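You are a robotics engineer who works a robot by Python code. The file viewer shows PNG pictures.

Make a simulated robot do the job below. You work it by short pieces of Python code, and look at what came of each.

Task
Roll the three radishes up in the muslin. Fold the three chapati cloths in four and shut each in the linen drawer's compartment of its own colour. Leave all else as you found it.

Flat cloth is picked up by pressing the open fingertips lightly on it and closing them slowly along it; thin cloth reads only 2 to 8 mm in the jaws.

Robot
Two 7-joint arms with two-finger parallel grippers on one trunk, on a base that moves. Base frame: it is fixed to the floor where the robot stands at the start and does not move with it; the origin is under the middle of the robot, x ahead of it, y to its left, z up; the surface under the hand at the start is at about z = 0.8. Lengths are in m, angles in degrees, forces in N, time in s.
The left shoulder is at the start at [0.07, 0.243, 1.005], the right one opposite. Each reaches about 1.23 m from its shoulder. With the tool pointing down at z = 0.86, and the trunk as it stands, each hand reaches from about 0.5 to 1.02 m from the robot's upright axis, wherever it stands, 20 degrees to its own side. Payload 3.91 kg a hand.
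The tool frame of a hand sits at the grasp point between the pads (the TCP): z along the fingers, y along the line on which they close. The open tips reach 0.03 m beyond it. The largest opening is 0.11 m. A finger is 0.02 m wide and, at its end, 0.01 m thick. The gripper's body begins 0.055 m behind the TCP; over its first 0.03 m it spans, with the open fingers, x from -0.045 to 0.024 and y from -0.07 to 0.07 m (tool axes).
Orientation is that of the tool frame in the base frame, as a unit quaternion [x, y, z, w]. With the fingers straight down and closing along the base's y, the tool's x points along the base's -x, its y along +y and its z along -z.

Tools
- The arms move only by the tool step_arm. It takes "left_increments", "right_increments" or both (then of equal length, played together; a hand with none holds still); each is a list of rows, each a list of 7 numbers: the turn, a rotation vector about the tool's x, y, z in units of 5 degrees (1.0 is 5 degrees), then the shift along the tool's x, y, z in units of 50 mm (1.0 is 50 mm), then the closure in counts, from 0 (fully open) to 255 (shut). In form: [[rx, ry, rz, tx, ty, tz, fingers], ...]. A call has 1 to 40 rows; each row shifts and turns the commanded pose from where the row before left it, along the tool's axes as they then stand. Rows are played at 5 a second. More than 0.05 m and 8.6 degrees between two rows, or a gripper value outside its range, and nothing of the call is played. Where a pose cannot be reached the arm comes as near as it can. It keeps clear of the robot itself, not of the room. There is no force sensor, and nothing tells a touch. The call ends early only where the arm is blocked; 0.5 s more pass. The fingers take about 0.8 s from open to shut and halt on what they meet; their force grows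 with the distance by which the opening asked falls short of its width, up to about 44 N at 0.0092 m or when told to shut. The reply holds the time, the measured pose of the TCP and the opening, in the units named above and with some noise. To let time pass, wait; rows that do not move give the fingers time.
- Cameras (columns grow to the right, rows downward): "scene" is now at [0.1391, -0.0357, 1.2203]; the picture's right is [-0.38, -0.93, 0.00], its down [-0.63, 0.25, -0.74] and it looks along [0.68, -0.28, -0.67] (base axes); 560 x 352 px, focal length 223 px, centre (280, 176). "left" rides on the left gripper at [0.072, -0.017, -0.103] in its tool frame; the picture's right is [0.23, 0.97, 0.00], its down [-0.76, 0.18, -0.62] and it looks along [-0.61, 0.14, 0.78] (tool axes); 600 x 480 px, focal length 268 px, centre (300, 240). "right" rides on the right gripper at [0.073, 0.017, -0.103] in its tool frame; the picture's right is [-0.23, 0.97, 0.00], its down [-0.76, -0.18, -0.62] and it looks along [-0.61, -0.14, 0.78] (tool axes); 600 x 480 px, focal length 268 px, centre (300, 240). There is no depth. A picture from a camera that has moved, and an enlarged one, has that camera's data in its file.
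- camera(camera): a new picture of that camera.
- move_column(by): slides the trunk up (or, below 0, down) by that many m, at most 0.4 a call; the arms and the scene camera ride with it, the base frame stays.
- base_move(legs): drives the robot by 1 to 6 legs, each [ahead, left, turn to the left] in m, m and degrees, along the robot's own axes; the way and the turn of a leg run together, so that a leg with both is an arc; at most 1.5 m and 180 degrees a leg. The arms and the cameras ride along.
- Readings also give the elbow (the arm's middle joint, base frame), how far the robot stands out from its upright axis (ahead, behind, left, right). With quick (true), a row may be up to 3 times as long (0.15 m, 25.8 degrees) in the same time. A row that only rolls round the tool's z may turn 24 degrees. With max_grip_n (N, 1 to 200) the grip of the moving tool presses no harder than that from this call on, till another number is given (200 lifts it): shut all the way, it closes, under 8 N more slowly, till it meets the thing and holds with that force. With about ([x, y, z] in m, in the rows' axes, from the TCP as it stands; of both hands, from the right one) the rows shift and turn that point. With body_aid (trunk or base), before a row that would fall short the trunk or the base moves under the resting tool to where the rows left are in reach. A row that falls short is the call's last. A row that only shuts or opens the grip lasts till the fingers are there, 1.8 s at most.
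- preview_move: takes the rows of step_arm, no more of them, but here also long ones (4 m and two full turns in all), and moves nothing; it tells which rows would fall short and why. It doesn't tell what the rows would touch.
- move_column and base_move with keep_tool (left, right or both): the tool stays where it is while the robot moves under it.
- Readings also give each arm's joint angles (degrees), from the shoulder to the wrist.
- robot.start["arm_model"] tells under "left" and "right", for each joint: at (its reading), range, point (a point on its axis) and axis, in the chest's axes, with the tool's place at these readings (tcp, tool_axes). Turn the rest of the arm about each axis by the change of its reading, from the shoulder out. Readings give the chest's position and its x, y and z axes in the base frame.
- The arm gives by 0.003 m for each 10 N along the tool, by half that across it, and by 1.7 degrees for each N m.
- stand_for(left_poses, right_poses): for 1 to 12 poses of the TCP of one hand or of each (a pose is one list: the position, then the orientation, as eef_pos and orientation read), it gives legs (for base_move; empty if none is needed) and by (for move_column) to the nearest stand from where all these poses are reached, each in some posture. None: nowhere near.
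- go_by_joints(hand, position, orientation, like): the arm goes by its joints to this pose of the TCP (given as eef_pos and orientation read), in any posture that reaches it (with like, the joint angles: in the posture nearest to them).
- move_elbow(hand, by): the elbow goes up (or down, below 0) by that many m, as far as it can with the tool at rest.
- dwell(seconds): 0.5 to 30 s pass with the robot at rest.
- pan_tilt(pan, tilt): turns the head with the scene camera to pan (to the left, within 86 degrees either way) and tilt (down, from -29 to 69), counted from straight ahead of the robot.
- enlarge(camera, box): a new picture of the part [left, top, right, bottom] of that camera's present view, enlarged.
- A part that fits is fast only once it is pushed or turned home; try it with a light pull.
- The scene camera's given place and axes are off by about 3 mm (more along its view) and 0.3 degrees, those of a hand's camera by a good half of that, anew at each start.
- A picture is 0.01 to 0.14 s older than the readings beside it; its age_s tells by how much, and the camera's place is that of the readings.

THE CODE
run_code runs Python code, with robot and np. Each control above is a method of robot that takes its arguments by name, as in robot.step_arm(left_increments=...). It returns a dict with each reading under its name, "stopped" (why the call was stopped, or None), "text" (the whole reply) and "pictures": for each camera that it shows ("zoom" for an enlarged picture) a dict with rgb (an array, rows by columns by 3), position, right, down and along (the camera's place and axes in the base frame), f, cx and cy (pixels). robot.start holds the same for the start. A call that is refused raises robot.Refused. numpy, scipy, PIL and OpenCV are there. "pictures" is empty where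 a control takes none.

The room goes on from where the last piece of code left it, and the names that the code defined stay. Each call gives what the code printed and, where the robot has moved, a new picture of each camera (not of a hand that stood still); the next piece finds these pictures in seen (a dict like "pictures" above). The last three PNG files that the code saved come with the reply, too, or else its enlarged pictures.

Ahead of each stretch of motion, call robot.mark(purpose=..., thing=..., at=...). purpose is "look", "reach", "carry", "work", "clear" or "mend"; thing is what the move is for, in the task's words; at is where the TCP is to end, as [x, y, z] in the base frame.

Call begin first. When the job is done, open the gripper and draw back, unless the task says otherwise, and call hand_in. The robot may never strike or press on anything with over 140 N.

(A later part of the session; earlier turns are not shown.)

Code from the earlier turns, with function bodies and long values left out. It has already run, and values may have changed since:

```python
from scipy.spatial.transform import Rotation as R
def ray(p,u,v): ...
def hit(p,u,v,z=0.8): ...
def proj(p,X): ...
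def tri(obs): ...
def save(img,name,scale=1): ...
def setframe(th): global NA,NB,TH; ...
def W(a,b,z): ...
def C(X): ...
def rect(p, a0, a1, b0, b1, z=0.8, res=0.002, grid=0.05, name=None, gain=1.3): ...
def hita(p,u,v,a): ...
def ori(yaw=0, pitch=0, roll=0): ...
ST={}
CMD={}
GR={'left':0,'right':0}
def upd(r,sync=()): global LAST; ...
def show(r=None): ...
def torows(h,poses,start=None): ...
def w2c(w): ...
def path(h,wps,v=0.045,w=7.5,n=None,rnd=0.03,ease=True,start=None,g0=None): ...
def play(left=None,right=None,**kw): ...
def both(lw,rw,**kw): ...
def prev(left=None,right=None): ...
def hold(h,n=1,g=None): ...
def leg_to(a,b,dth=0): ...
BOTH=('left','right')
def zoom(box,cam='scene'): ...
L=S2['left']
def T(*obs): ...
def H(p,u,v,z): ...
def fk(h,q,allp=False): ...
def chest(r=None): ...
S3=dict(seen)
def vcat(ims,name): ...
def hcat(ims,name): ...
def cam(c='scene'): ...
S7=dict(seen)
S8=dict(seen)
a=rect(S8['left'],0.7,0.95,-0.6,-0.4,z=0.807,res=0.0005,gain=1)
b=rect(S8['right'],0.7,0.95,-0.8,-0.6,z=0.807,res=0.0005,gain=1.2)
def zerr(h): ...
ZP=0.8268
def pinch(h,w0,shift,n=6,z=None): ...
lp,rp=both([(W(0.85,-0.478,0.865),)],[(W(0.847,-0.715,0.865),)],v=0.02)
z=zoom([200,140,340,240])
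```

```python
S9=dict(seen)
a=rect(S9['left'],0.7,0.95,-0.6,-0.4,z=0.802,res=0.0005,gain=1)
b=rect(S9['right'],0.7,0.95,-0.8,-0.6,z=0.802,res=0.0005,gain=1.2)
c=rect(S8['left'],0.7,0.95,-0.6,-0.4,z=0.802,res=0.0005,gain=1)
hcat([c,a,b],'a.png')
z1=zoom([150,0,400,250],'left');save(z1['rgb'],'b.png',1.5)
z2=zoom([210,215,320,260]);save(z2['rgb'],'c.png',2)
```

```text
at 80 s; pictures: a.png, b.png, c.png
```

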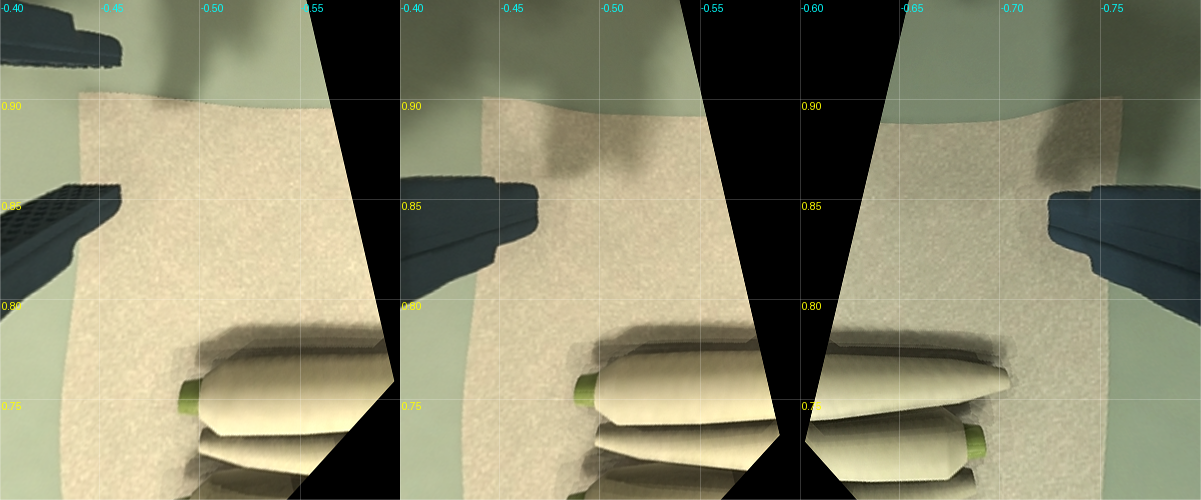

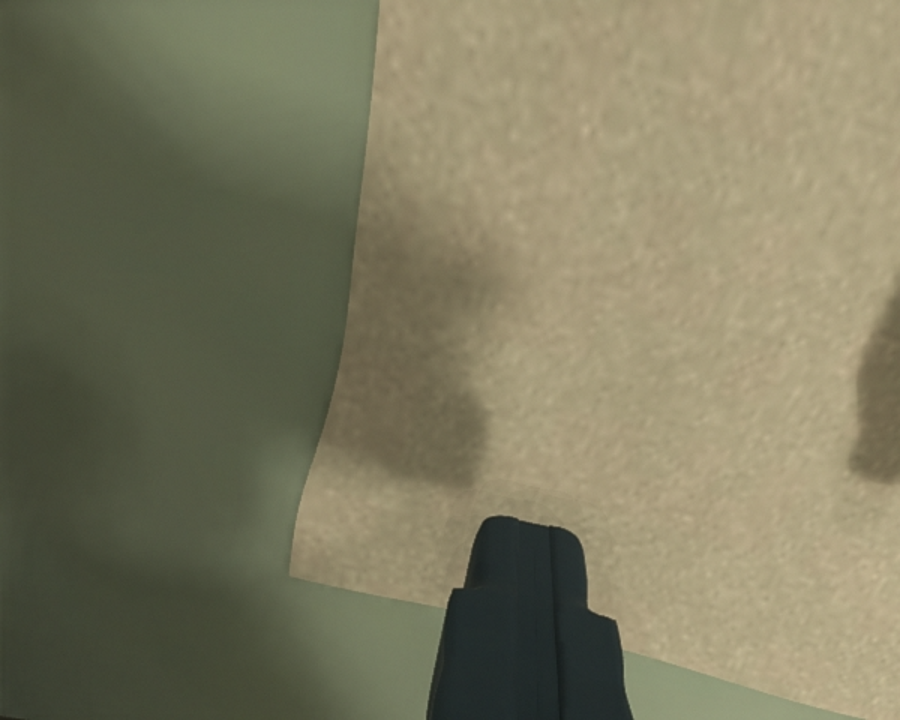

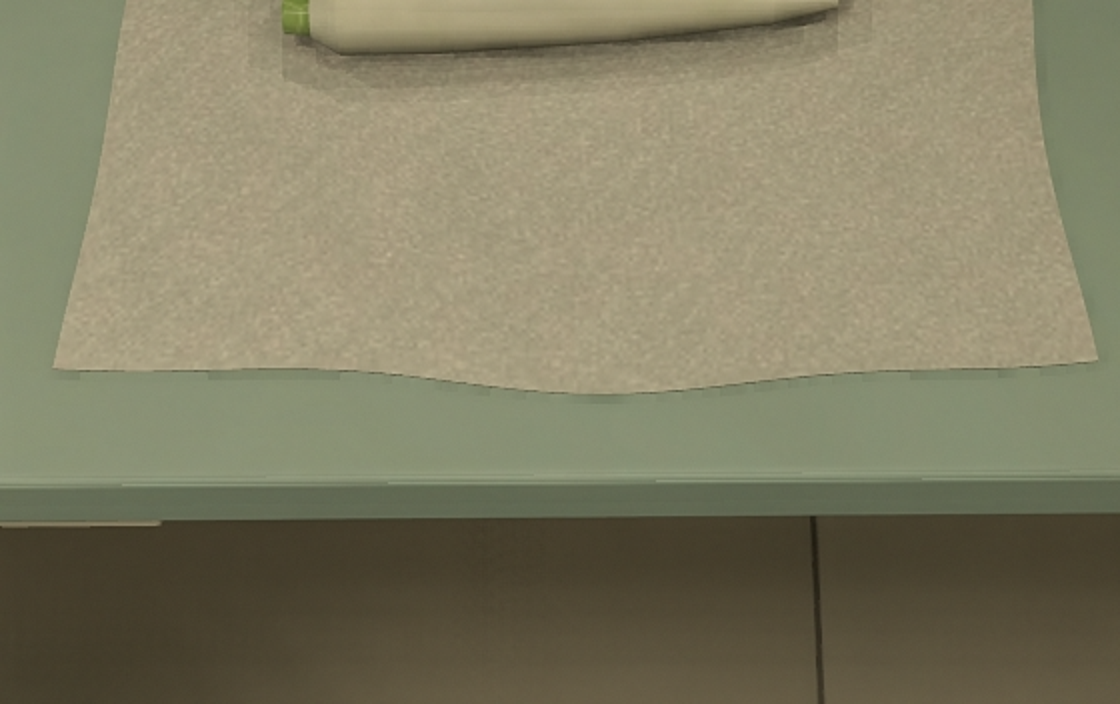

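```python
robot.mark(purpose='mend',thing='muslin far edge',at=list(W(0.867,-0.478,0.831)))
lp,rp=both([(W(0.867,-0.478,0.85),None,w2c(0.07)),(W(0.867,-0.478,0.829),)],[(W(0.852,-0.715,0.85),None,w2c(0.06)),(W(0.852,-0.715,0.829),)],v=0.008,rnd=0.005)
play(lp,rp);show()
def pinch(h,w0,w1,shift,n=6,z=None):
    P,Q=CMD[h];P=P.copy()
    if z is not None:P[2]=z
    return [(P+np.array(shift)*t,Q,w2c(w0+(w1-w0)*t)) for t in np.linspace(0,1,n+1)[1:]]
play(pinch('left',0.07,0.035,-NA*0.015,n=7),pinch('right',0.06,0.03,-NA*0.012,n=7));show()
```

```text
left abz [ 0.8674 -0.4768  0.8315] err [0.0004 0.0012 0.0025] 0.2deg w 0.0705 q [69.2, 40.6, -83.9, 99.8, -107.1, 85.0, -30.9] elb [ 0.5765 -0.0714  1.0829]
right abz [ 0.8516 -0.7153  0.8306] err [-0.0004 -0.0003  0.0016] 0.2deg w 0.0601 q [63.1, 33.2, -76.4, 99.8, -112.8, 91.8, -26.5] elb [ 0.5882 -1.1458  1.0298]
t 81.2 stopped None base [-0.0807, -0.6379, -15.6] trunk [-0.678, 0.262]
left abz [ 0.8523 -0.4785  0.8316] err [ 0.0003 -0.0005  0.0026] 0.4deg w 0.0349 q [68.7, 41.5, -83.9, 101.9, -107.4, 84.9, -29.6] elb [ 0.5673 -0.0642  1.0804]
right abz [ 0.8398 -0.7141  0.8306] err [-0.0002  0.0009  0.0016] 0.3deg w 0.0296 q [62.7, 33.9, -76.6, 101.6, -113.2, 91.8, -25.4] elb [ 0.5829 -1.1503  1.028 ]
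t 83.3 stopped None base [-0.0807, -0.6379, -15.6] trunk [-0.678, 0.262]
at 83 s; pictures: scene, right, left
```

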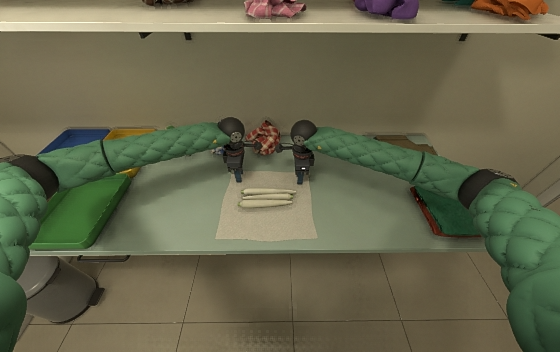

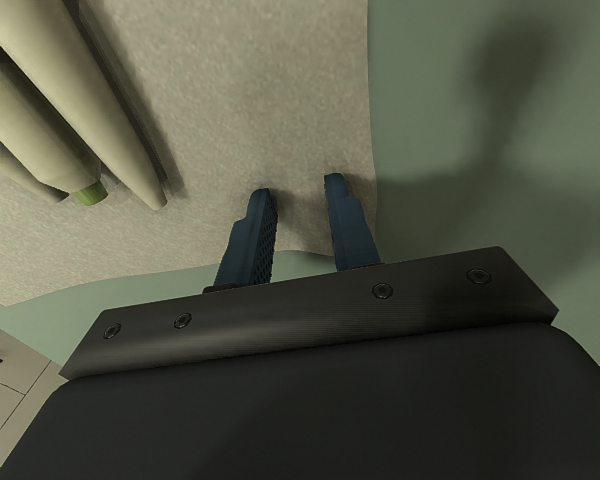

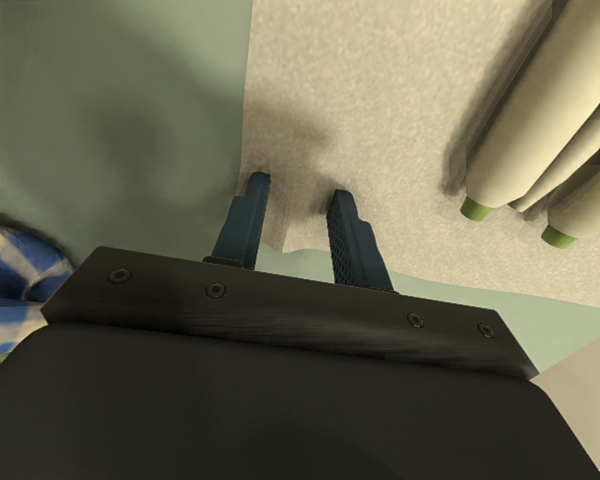

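```python
robot.mark(purpose='work',thing='muslin far edge',at=list(W(0.84,-0.478,0.831)))
play(pinch('left',0.035,0.0,-NA*0.010,n=7),pinch('right',0.03,0.0,-NA*0.006,n=7));show()
```

```text
left abz [ 0.8426 -0.4762  0.8317] err [0.0006 0.0018 0.0027] 0.4deg w 0.0023 q [68.5, 42.0, -84.0, 103.3, -107.6, 85.2, -28.7] elb [ 0.5628 -0.0606  1.084 ]
right abz [ 0.8333 -0.7141  0.831 ] err [-0.0007  0.0009  0.002 ] 0.5deg w 0.0012 q [62.5, 34.2, -76.5, 102.5, -113.4, 91.6, -24.8] elb [ 0.5781 -1.1491  1.0261]
t 85.7 stopped None base [-0.0807, -0.6379, -15.6] trunk [-0.678, 0.262]
at 86 s; pictures: scene, right, left
```

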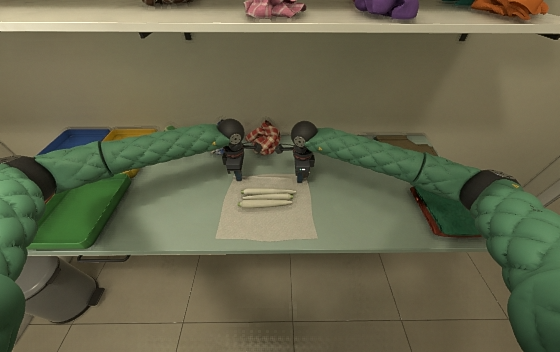

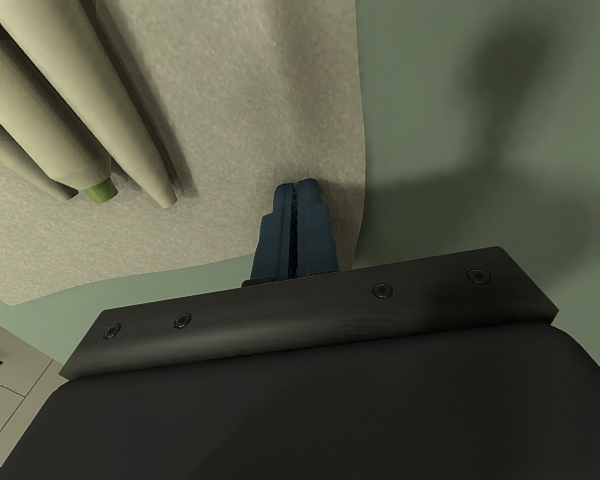

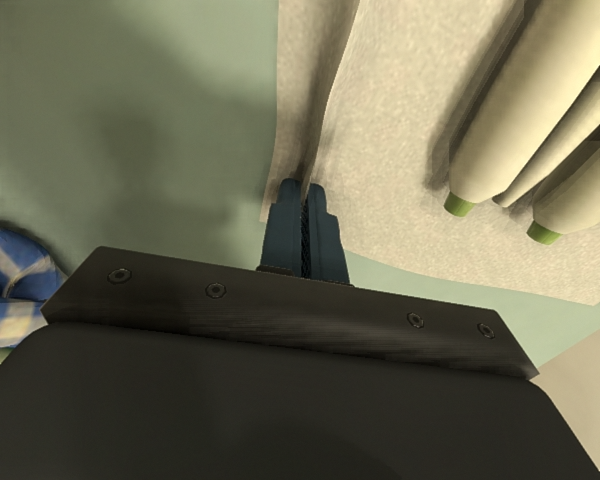

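```python
def tipW(a,b,z,Q):  # TCP pose for a fingertip position
    return (W(a,b,z)-Q.apply([0,0,0.03]),Q)
def ot(yaw,tilt=0,side=0):
    # tilt>0: tips lean away from the robot (about b); side>0: tips lean to the left (about a)
    return R.from_rotvec(-NB*np.radians(tilt))*R.from_rotvec(NA*np.radians(side))*ori(yaw)
robot.mark(purpose='work',thing='muslin',at=list(W(0.775,-0.478,0.895)))
lp,rp=both([tipW(0.822,-0.478,0.842,ot(90,5)),tipW(0.778,-0.478,0.866,ot(90,15))],[tipW(0.816,-0.715,0.836,ot(-90,5)),tipW(0.776,-0.715,0.858,ot(-90,15))],v=0.015)
play(lp,rp);show()
z=zoom([200,140,340,240]);save(z['rgb'],'a.png',1.5)
```

```text
left abz [ 0.7696 -0.4788  0.8968] err [-0.0006 -0.0008  0.0018] 0.2deg w 0.0023 q [70.3, 48.7, -84.4, 121.8, -120.7, 84.5, -16.5] elb [ 0.5292 -0.0131  1.1056]
right abz [ 0.7689 -0.7152  0.8878] err [ 0.0007 -0.0002  0.0008] 0.3deg w 0.0018 q [63.3, 39.0, -77.3, 119.3, -125.5, 92.0, -14.2] elb [ 0.5614 -1.1925  1.0394]
t 87.7 stopped None base [-0.0807, -0.6379, -15.6] trunk [-0.678, 0.262]
at 88 s; pictures: scene, right, left, a.png
```

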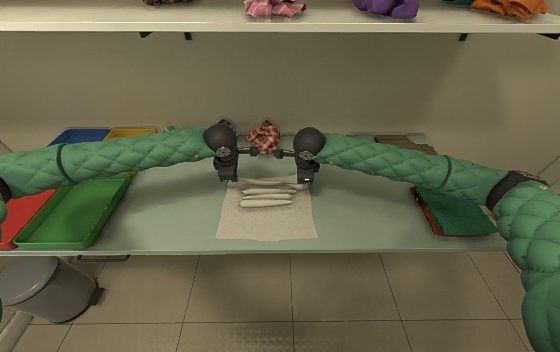

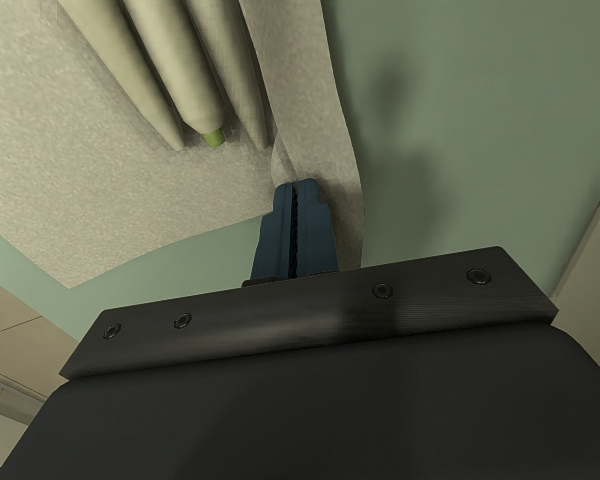

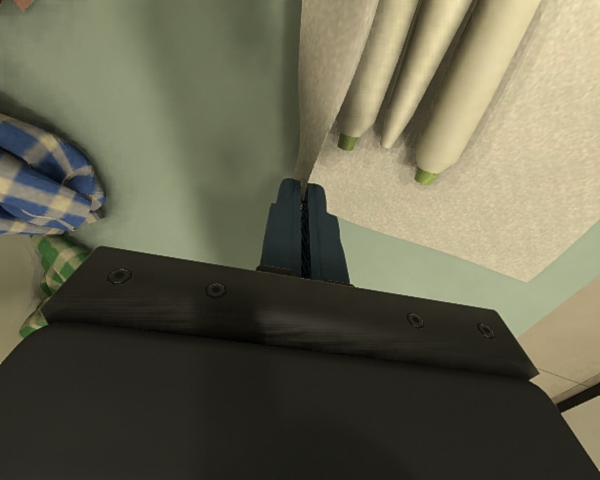

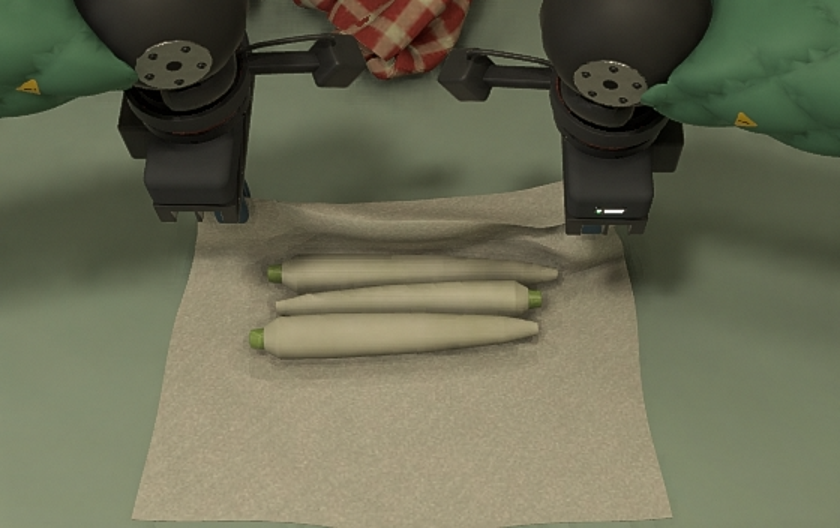

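```python
robot.mark(purpose='work',thing='muslin',at=list(W(0.70,-0.478,0.865)))
lp,rp=both([tipW(0.742,-0.476,0.862,ot(90,27)),tipW(0.712,-0.475,0.842,ot(90,38))],[tipW(0.745,-0.717,0.856,ot(-90,27)),tipW(0.718,-0.718,0.838,ot(-90,38))],v=0.012,w=4)
r=prev(lp,rp)
play(lp,rp);show()
z=zoom([200,140,340,240]);save(z['rgb'],'a.png',1.5)
```

```text
every row is in reach
left abz [ 0.694  -0.4747  0.8687] err [0.0005 0.0003 0.0031] 0.3deg w 0.0019 q [62.9, 53.0, -90.5, 135.5, -155.8, 83.1, -2.9] elb [0.4819 0.0166 1.0702]
right abz [ 0.6993 -0.7163  0.8634] err [-0.0002  0.0017  0.0018] 0.1deg w 0.0018 q [57.8, 42.3, -85.2, 132.1, -157.5, 91.0, -3.7] elb [ 0.5214 -1.2136  1.0093]
t 90.3 stopped None base [-0.0807, -0.6379, -15.6] trunk [-0.678, 0.262]
at 90 s; pictures: scene, right, left, a.png
```

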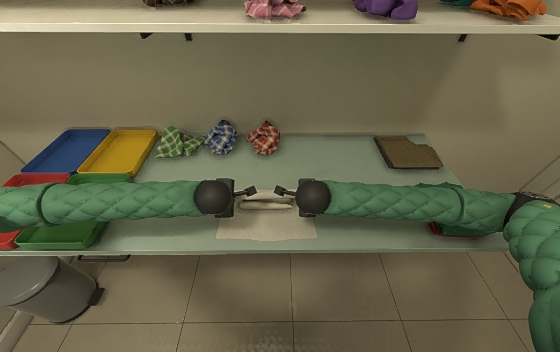

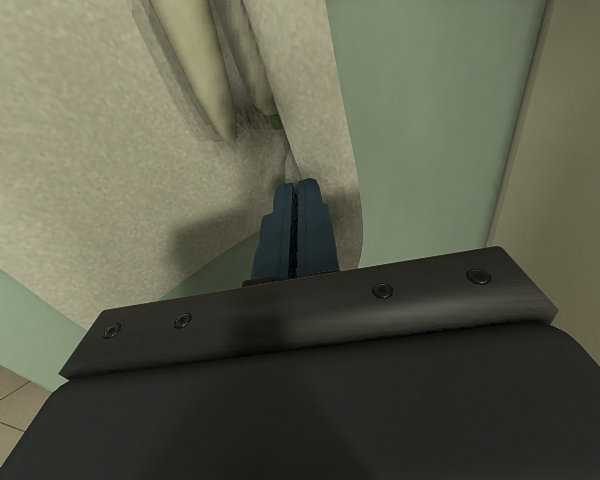

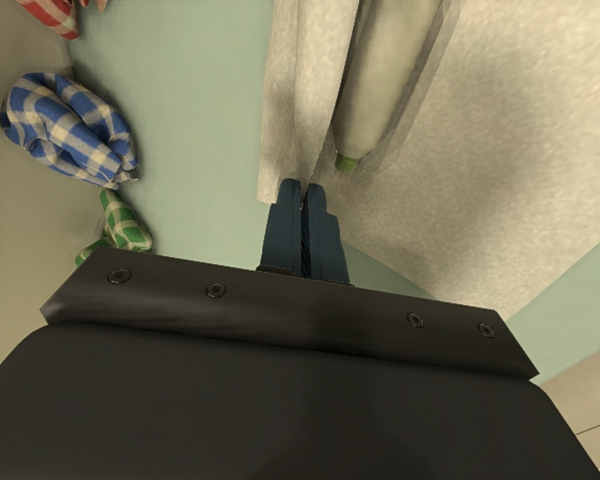

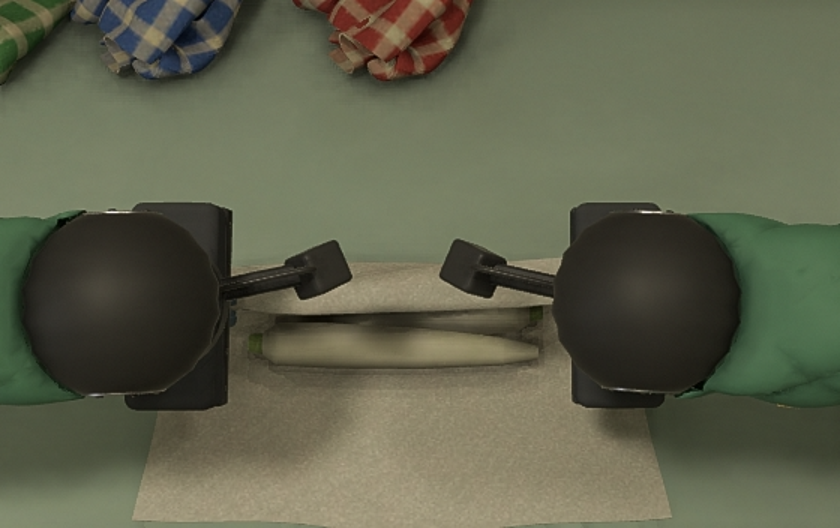

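```python
robot.mark(purpose='clear',thing='muslin',at=list(W(0.67,-0.46,0.91)))
play(hold('left',1,w2c(0.02)),hold('right',1,w2c(0.02)))
lp,rp=both([tipW(0.69,-0.475,0.865,ot(90,34))+(w2c(0.04),),tipW(0.69,-0.46,0.895,ot(90,15))],[tipW(0.696,-0.718,0.861,ot(-90,34))+(w2c(0.04),),tipW(0.69,-0.735,0.895,ot(-90,15))],v=0.02,w=6)
play(lp,rp);show()
z=zoom([215,160,325,240]);save(z['rgb'],'a.png',1.5)
```

```text
left abz [ 0.6812 -0.4585  0.9271] err [-0.001   0.0015  0.0031] 0.3deg w 0.0403 q [69.5, 54.3, -83.1, 133.7, -120.4, 87.8, -11.1] elb [0.4923 0.0258 1.1181]
right abz [ 0.6817 -0.7335  0.9245] err [-0.0006  0.0015  0.0005] 0.3deg w 0.0406 q [62.2, 43.2, -75.7, 131.5, -124.4, 97.4, -8.0] elb [ 0.536  -1.2214  1.0458]
t 92.8 stopped None base [-0.0807, -0.6379, -15.6] trunk [-0.678, 0.262]
at 93 s; pictures: scene, right, left, a.png
```

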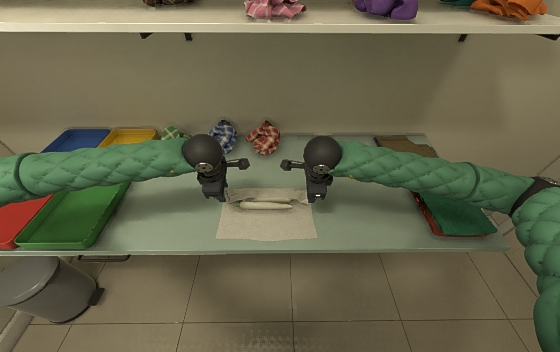

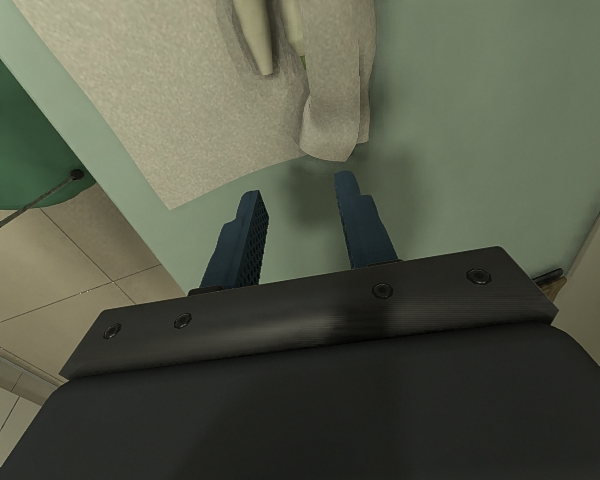

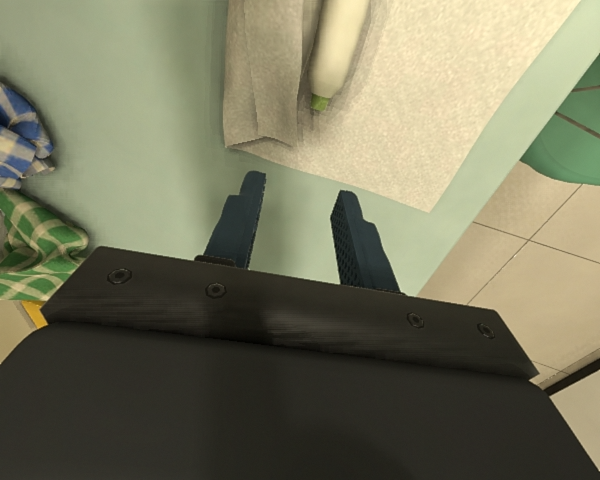

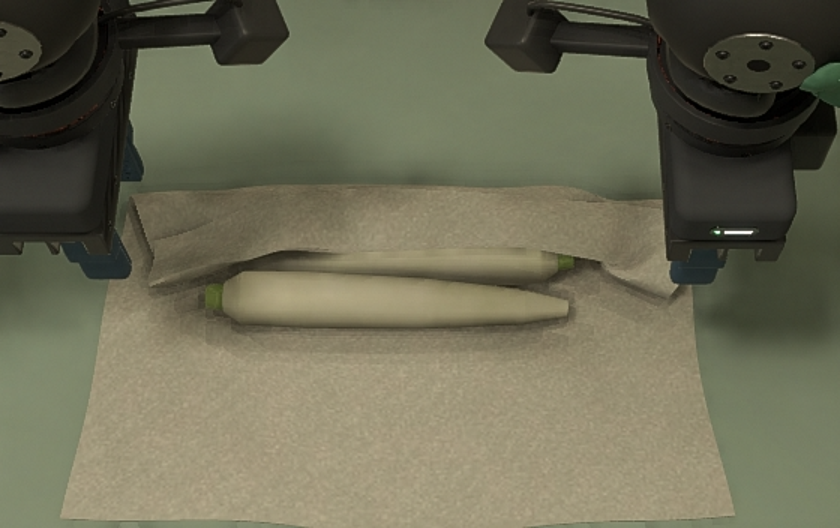

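```python
S10=dict(seen)
zl=zoom([190,0,410,176],'left');zr=zoom([210,0,430,176],'right')
hcat([zl['rgb'],zr['rgb']],'a.png')
a=rect(S10['left'],0.62,0.84,-0.6,-0.4,z=0.82,res=0.0004,gain=1,grid=0.02)
b=rect(S10['right'],0.62,0.84,-0.8,-0.6,z=0.82,res=0.0004,gain=1.2,grid=0.02)
hcat([a,b],'b.png')
z=zoom([222,180,315,215]);save(z['rgb'],'c.png',2)
```

```text
at 93 s; pictures: a.png, b.png, c.png
```

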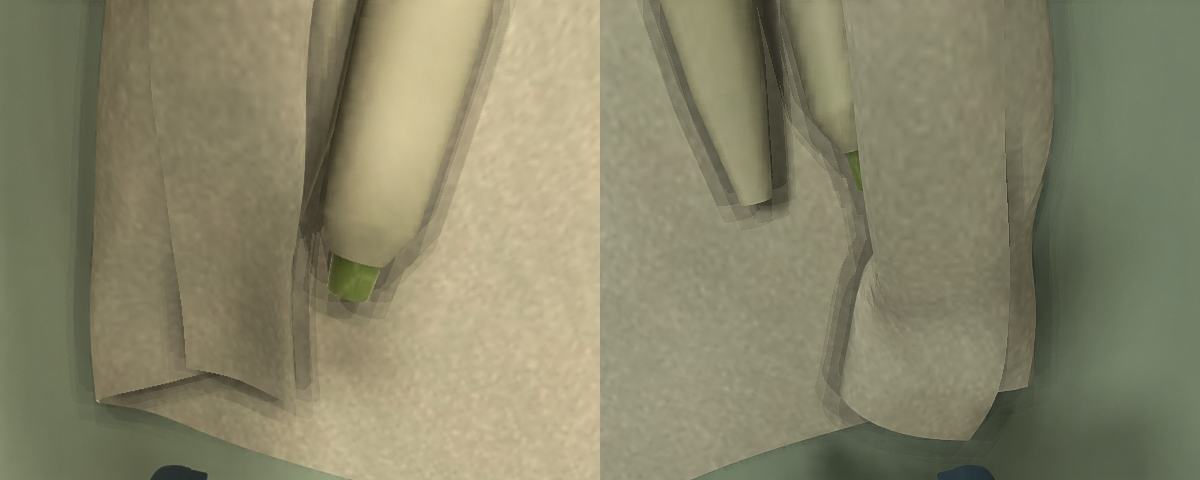

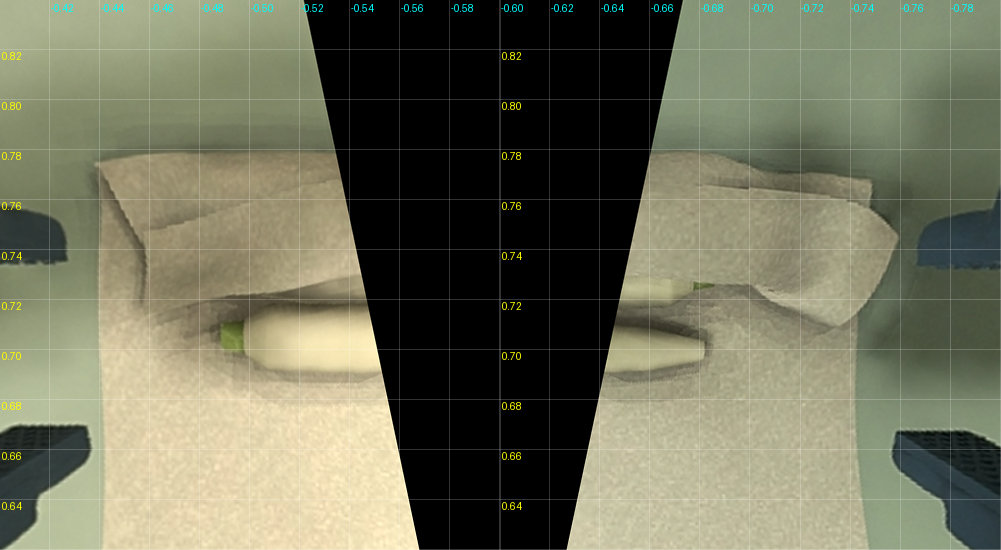

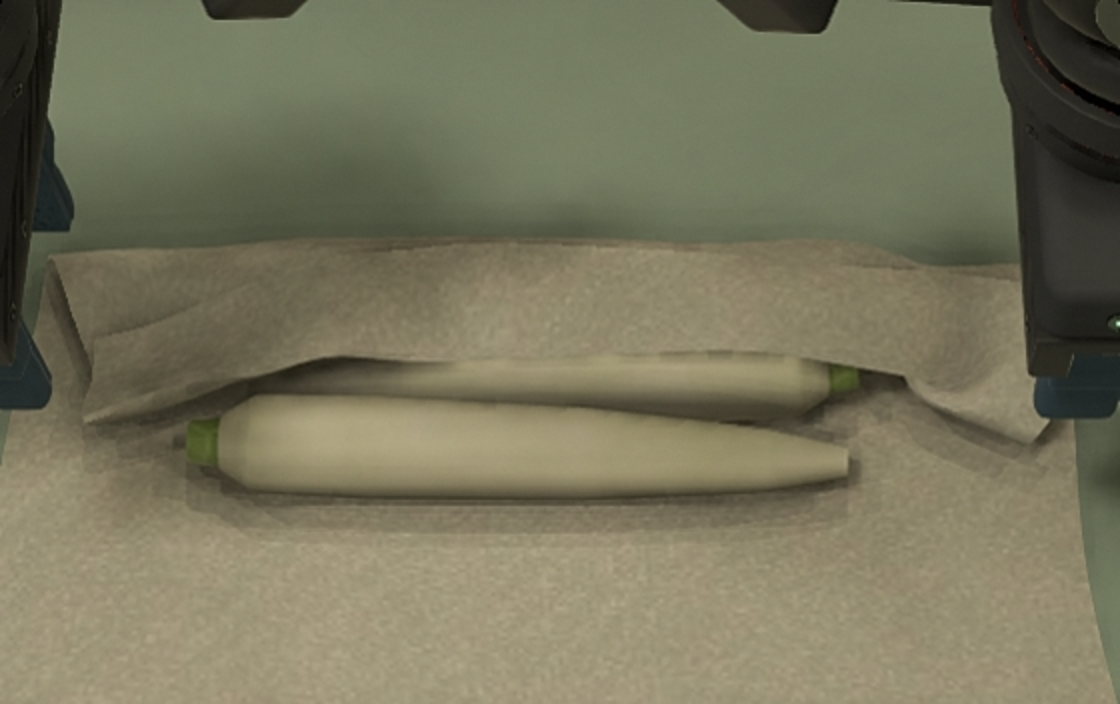

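```python
print('E');T((zl,187,368),(z,95/2,338/2))
print('F');T((zl,280,400),(z,85/2,421/2))
print('G');T((zl,205,372),(z,93/2,372/2))
print('crease');T((zl,98,402),(z,50/2,258/2))
print('F right');T((zr,841-600,400),(z,1033/2,442/2))
print('stem near');T((zl,350,298),(z,188/2,443/2))
print('tip near');T((zr,757-600,203),(z,848/2,461/2))
z2=zoom([285,180,325,212]);z3=zoom([215,180,255,212])
hcat([z3['rgb'],z2['rgb']],'a.png')
zl2=zoom([215,110,315,175],'left');zr2=zoom([285,100,385,175],'right')
hcat([zl2['rgb'],zr2['rgb']],'b.png')
```

```text
E
[ 0.7451 -0.4584  0.8264] [array([-1.1,  3. ]), array([1.4, 0.5])]
F
[ 0.7168 -0.4583  0.8237] [array([ 0.4, -0.9]), array([-0.5, -0.1])]
G
[ 0.744  -0.4549  0.8122] [array([-0. ,  0.2]), array([0., 0.])]
crease
[ 0.7675 -0.4434  0.836 ] [array([-2.6,  4.4]), array([2.1, 1.3])]
F right
[ 0.708  -0.7326  0.8241] [array([-0.5, -0.9]), array([ 0.4, -0.2])]
stem near
[ 0.7033 -0.4909  0.8307] [array([ 0.1, -0.5]), array([-0.3,  0. ])]
tip near
[ 0.6987 -0.6797  0.8276] [array([-1.6, -5.2]), array([ 1.9, -0.1])]
at 93 s; pictures: a.png, b.png
```

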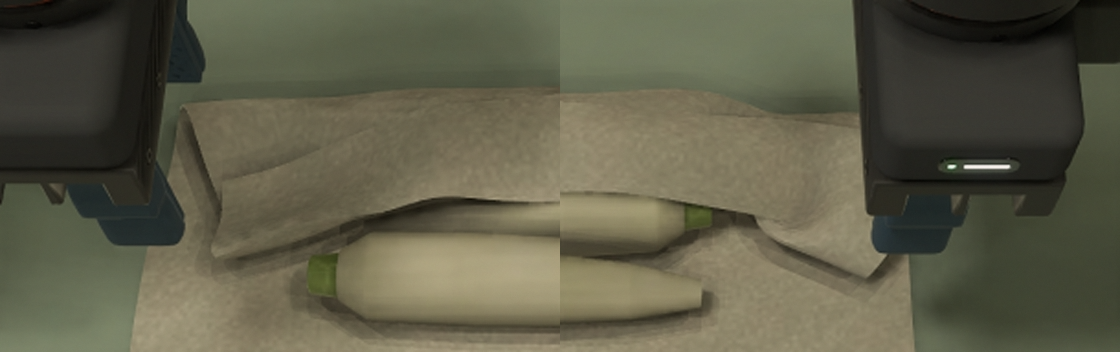

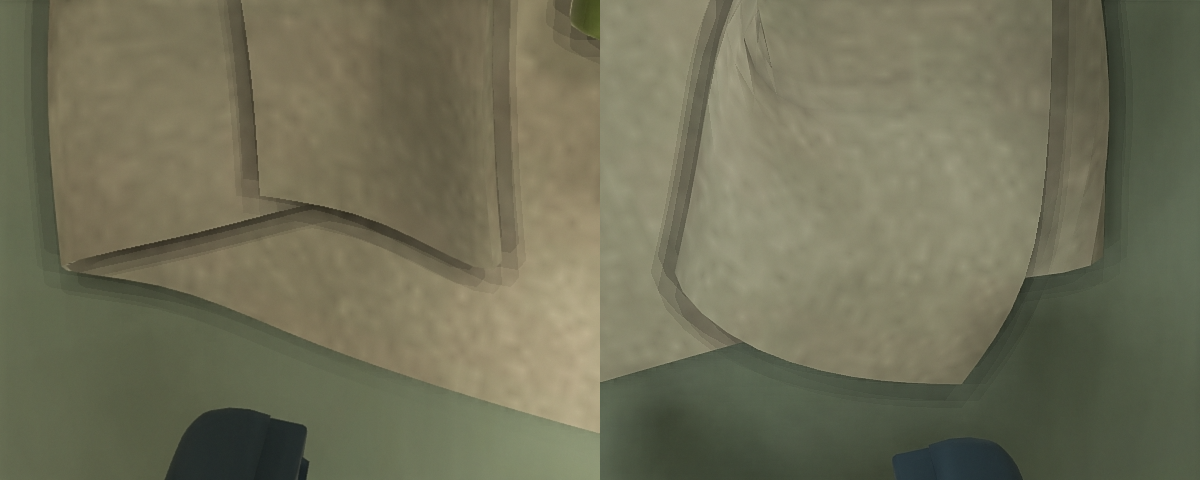

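```python
robot.mark(purpose='mend',thing='muslin hem',at=list(W(0.735,-0.468,0.885)))
lp,rp=both([(W(0.735,-0.468,0.885),ot(90),w2c(0.048))],[(W(0.742,-0.735,0.885),ot(-90),w2c(0.06))],v=0.025,w=6)
play(lp,rp);show()
zl3=zoom([190,80,410,256],'left');zr3=zoom([190,80,410,256],'right')
hcat([zl3['rgb'],zr3['rgb']],'a.png')
```

```text
left abz [ 0.7338 -0.4652  0.8883] err [-0.0012  0.0028  0.0033] 0.3deg w 0.0471 q [69.6, 49.4, -83.5, 120.2, -106.4, 88.4, -19.6] elb [ 0.5223 -0.0071  1.1043]
right abz [ 0.7392 -0.7345  0.8856] err [-0.0028  0.0005  0.0006] 0.2deg w 0.0594 q [61.8, 40.1, -74.3, 117.5, -111.1, 96.5, -16.9] elb [ 0.5497 -1.199   1.0359]
t 94.0 stopped None base [-0.0808, -0.6379, -15.6] trunk [-0.678, 0.262]
at 94 s; pictures: scene, right, left, a.png
```

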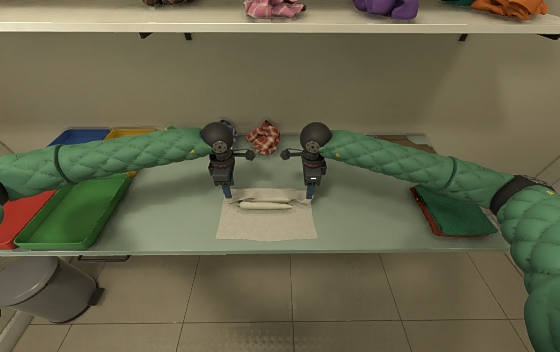

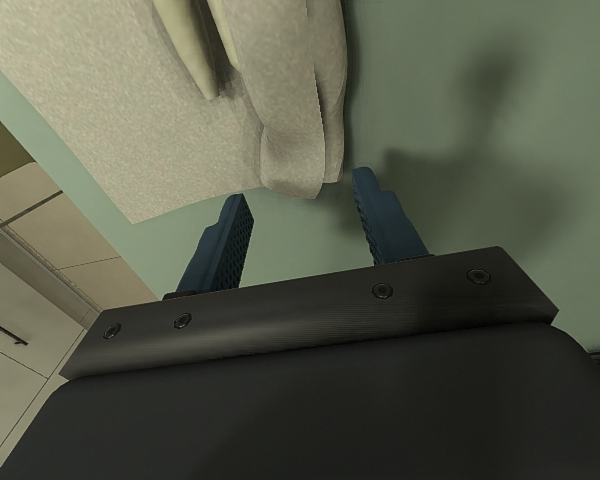

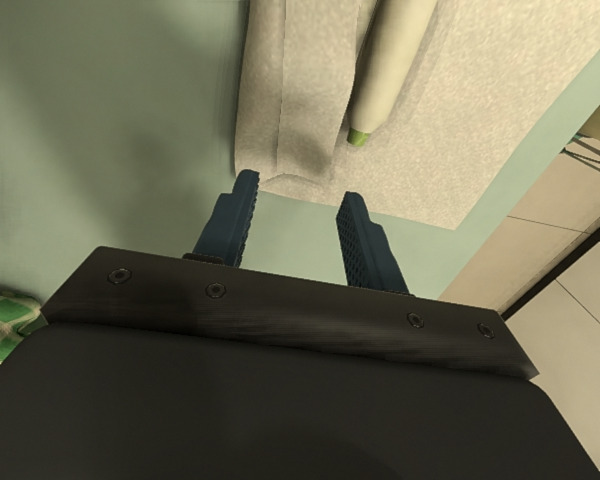

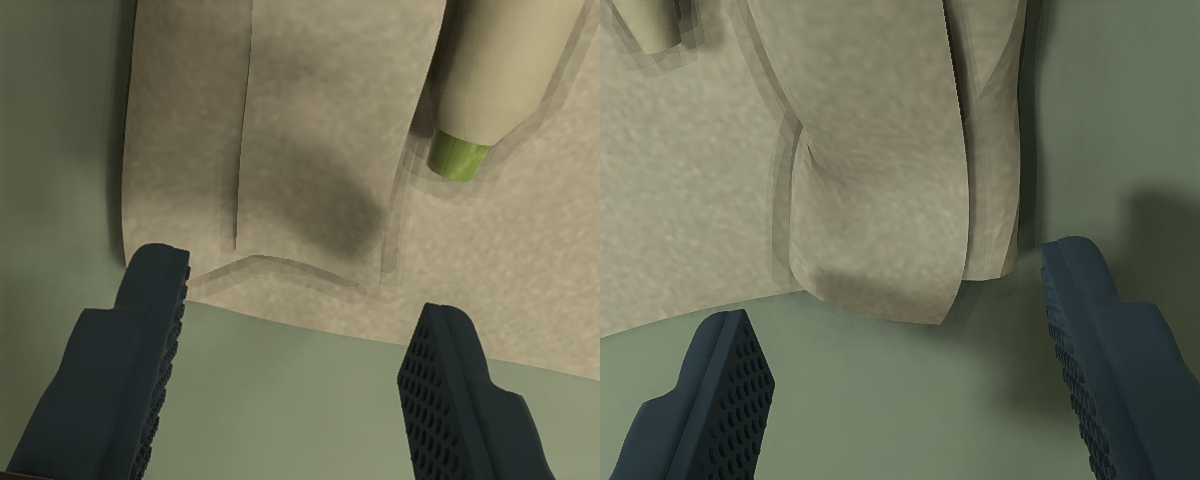

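```python
S11=dict(seen)
print('E');T((zl,187,368),(zl3,235,251))
print('F');T((zl,280,400),(zl3,378,287))
print('G');T((zl,205,372),(zl3,252,256))
print('stem');T((zl,350,298),(zl3,450,175))
print('NL corner');T((S10['left'],431,211),(S11['left'],453,229))
print('E right');T((zr,970-600,440),(zr3,940-600,324))
print('F right');T((zr,841-600,400),(zr3,792-600,272))
print('crease right');T((zr,1028-600,387),(zr3,1013-600,272))
print('tip');T((zr,757-600,203),(zr3,662-600,50))
print('NR corner');T((S10['right'],170,209),(S11['right'],132,224))
a=rect(S11['left'],0.62,0.84,-0.6,-0.4,z=0.822,res=0.0004,gain=1,grid=0.02)
b=rect(S11['right'],0.62,0.84,-0.8,-0.6,z=0.822,res=0.0004,gain=1.2,grid=0.02)
hcat([a,b],'b.png')
```

```text
E
[ 0.7513 -0.4529  0.8079] [array([0., 0.]), array([0.1, 0. ])]
F
[ 0.7158 -0.4599  0.8275] [array([ 1.1, -1.9]), array([-1.1,  2.2])]
G
[ 0.7464 -0.452   0.8054] [array([-1. ,  1.7]), array([ 1.1, -2. ])]
stem
[ 0.7053 -0.4879  0.8175] [array([-0.6,  1.2]), array([ 0.7, -1.3])]
NL corner
[ 0.5864 -0.4307  0.795 ] [array([-0.8,  1. ]), array([ 0.7, -1. ])]
E right
[ 0.7459 -0.7594  0.8205] [array([0.6, 1. ]), array([-0.5, -1.2])]
F right
[ 0.7104 -0.7383  0.8129] [array([2.2, 4.3]), array([-2.3, -5.1])]
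crease right
[ 0.7668 -0.7492  0.8199] [array([0.6, 1.1]), array([-0.6, -1.5])]
tip
[ 0.7005 -0.6824  0.8153] [array([0.6, 1.8]), array([-0.8, -2.1])]
NR corner
[ 0.5908 -0.7559  0.8055] [array([0.3, 0.5]), array([-0.3, -0.5])]
at 94 s; pictures: b.png
```

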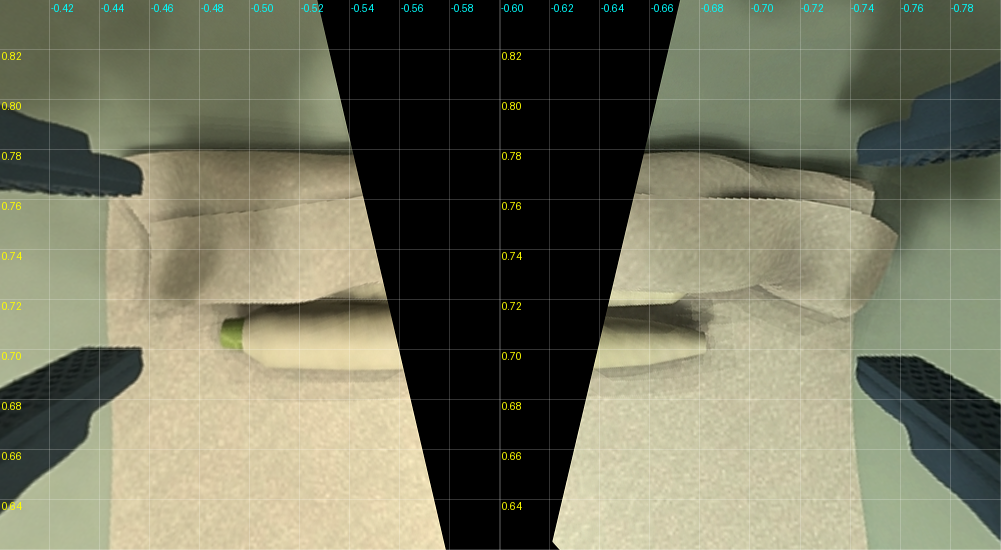

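```python
robot.mark(purpose='mend',thing='muslin hem',at=list(W(0.735,-0.472,0.834)))
lp,rp=both([(W(0.735,-0.473,0.862),None,w2c(0.046)),(W(0.735,-0.473,0.834),)],[(W(0.738,-0.719,0.866),None,w2c(0.054)),(W(0.738,-0.719,0.843),)],v=0.012,rnd=0.005)
play(lp,rp);show()
z1=zoom([190,80,410,256],'left');z2=zoom([190,80,410,256],'right');hcat([z1['rgb'],z2['rgb']],'a.png')
play(pinch('left',0.046,0.026,-NA*0.008,n=4),pinch('right',0.054,0.03,-NA*0.010,n=4));show()
z1=zoom([190,80,410,256],'left');z2=zoom([190,80,410,256],'right');hcat([z1['rgb'],z2['rgb']],'b.png')
```

```text
left abz [ 0.7339 -0.4718  0.8365] err [-0.0011  0.0012  0.0025] 0.3deg w 0.0458 q [66.3, 48.1, -85.2, 118.0, -110.4, 85.6, -19.8] elb [ 0.5231 -0.0155  1.0784]
right abz [ 0.7386 -0.7181  0.8439] err [0.0006 0.0009 0.0009] 0.3deg w 0.0536 q [59.7, 38.3, -76.3, 115.5, -114.2, 94.6, -16.7] elb [ 0.5494 -1.1844  1.0159]
t 95.8 stopped None base [-0.0807, -0.6379, -15.6] trunk [-0.678, 0.262]
left abz [ 0.7273 -0.472   0.8372] err [0.0003 0.001  0.0032] 0.2deg w 0.0252 q [66.2, 48.3, -85.3, 118.8, -110.6, 85.8, -19.1] elb [ 0.5216 -0.0132  1.0784]
right abz [ 0.7286 -0.7181  0.8447] err [0.0006 0.0009 0.0017] 0.3deg w 0.0302 q [59.4, 38.6, -76.5, 116.7, -114.4, 94.7, -15.9] elb [ 0.5491 -1.1864  1.0147]
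t 97.1 stopped None base [-0.0807, -0.6379, -15.6] trunk [-0.678, 0.262]
at 97 s; pictures: scene, right, left, a.png, b.png
```

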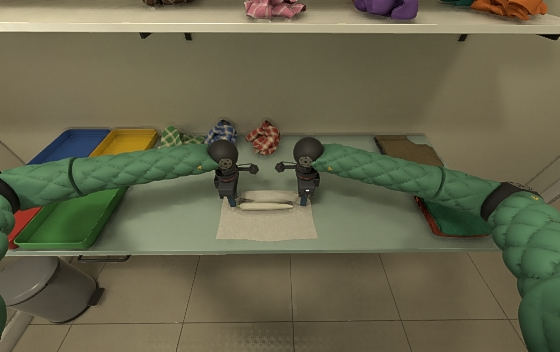

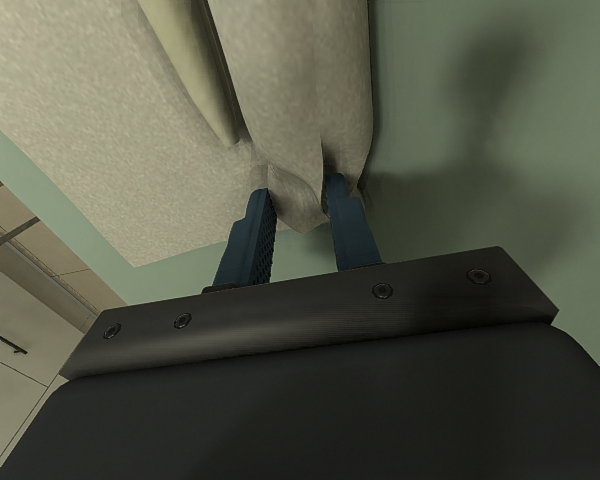

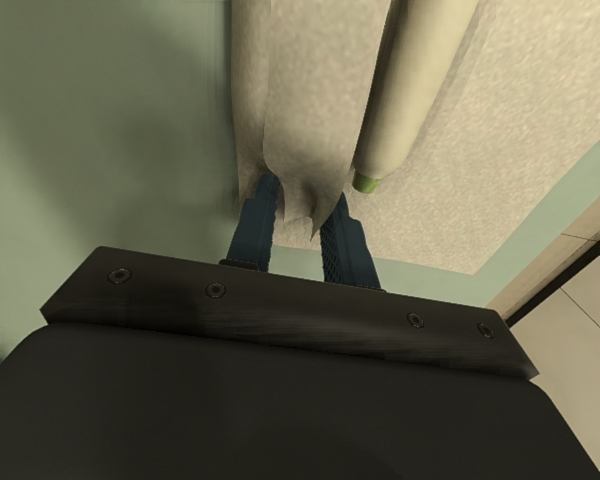

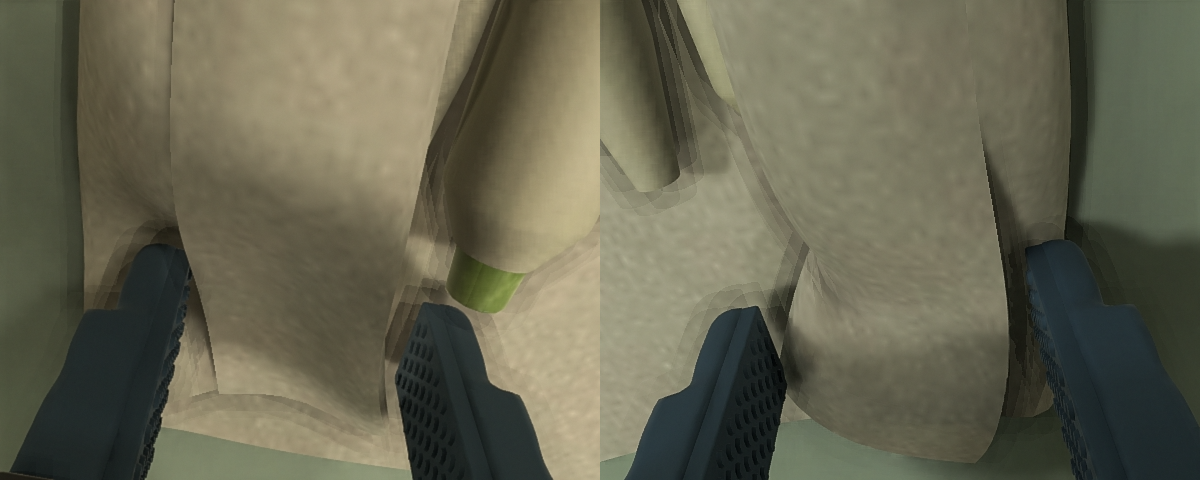

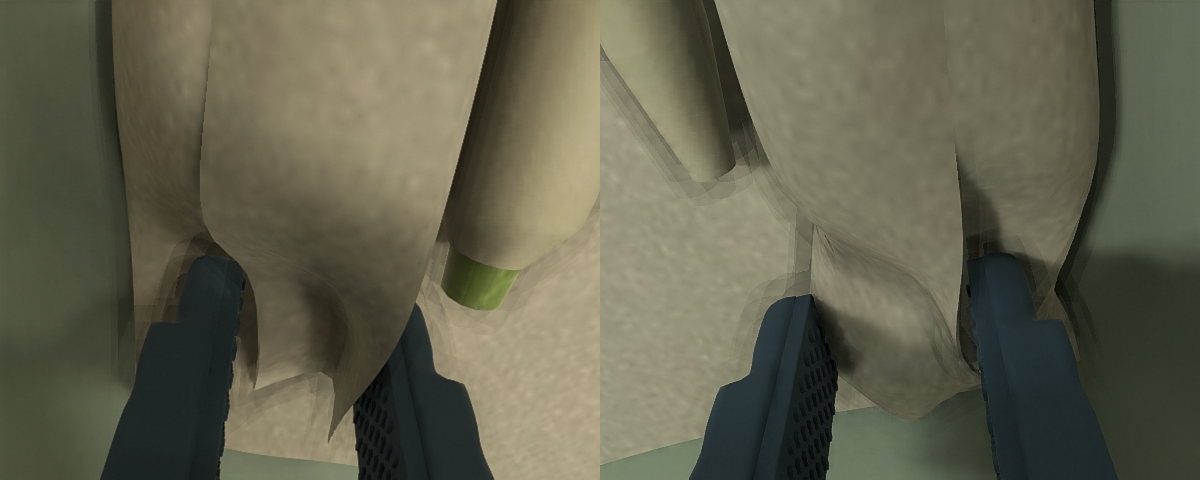

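```python
up=np.array([0,0,1.0])
play(pinch('left',0.026,0.0,-NA*0.010+up*0.004,n=5),pinch('right',0.03,0.0,-NA*0.012+up*0.003,n=5));show()
z1=zoom([190,80,410,256],'left');z2=zoom([190,80,410,256],'right');hcat([z1['rgb'],z2['rgb']],'a.png')
lp,rp=both([tipW(0.708,-0.470,0.848,ot(90,10))],[tipW(0.708,-0.722,0.853,ot(-90,10))],v=0.012,w=4)
play(lp,rp);show()
z=zoom([222,170,315,230]);save(z['rgb'],'b.png',2)
```

```text
left abz [ 0.7169 -0.4723  0.8391] err [-0.0001  0.0007  0.0011] 0.2deg w 0.0072 q [66.1, 48.9, -85.2, 120.3, -110.6, 86.1, -18.3] elb [ 0.517  -0.0115  1.0788]
right abz [ 0.7148 -0.7193  0.847 ] err [-0.0012 -0.0003  0.001 ] 0.5deg w 0.0022 q [59.2, 39.1, -76.6, 118.5, -114.9, 95.1, -14.6] elb [ 0.5459 -1.189   1.0144]
t 98.6 stopped None base [-0.0807, -0.6379, -15.6] trunk [-0.678, 0.262]
left abz [ 0.7026 -0.4686  0.8804] err [-0.0002  0.0014  0.0029] 0.3deg w 0.0021 q [68.2, 51.3, -85.5, 127.6, -118.5, 85.9, -13.4] elb [0.5056 0.0071 1.1008]
right abz [ 0.7019 -0.7201  0.8834] err [-0.0009  0.0019  0.0009] 0.1deg w 0.0022 q [60.5, 40.8, -76.6, 125.3, -122.3, 95.2, -10.7] elb [ 0.541  -1.2039  1.0283]
t 100.0 stopped None base [-0.0807, -0.6379, -15.6] trunk [-0.678, 0.262]
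at 100 s; pictures: scene, right, left, a.png, b.png
```

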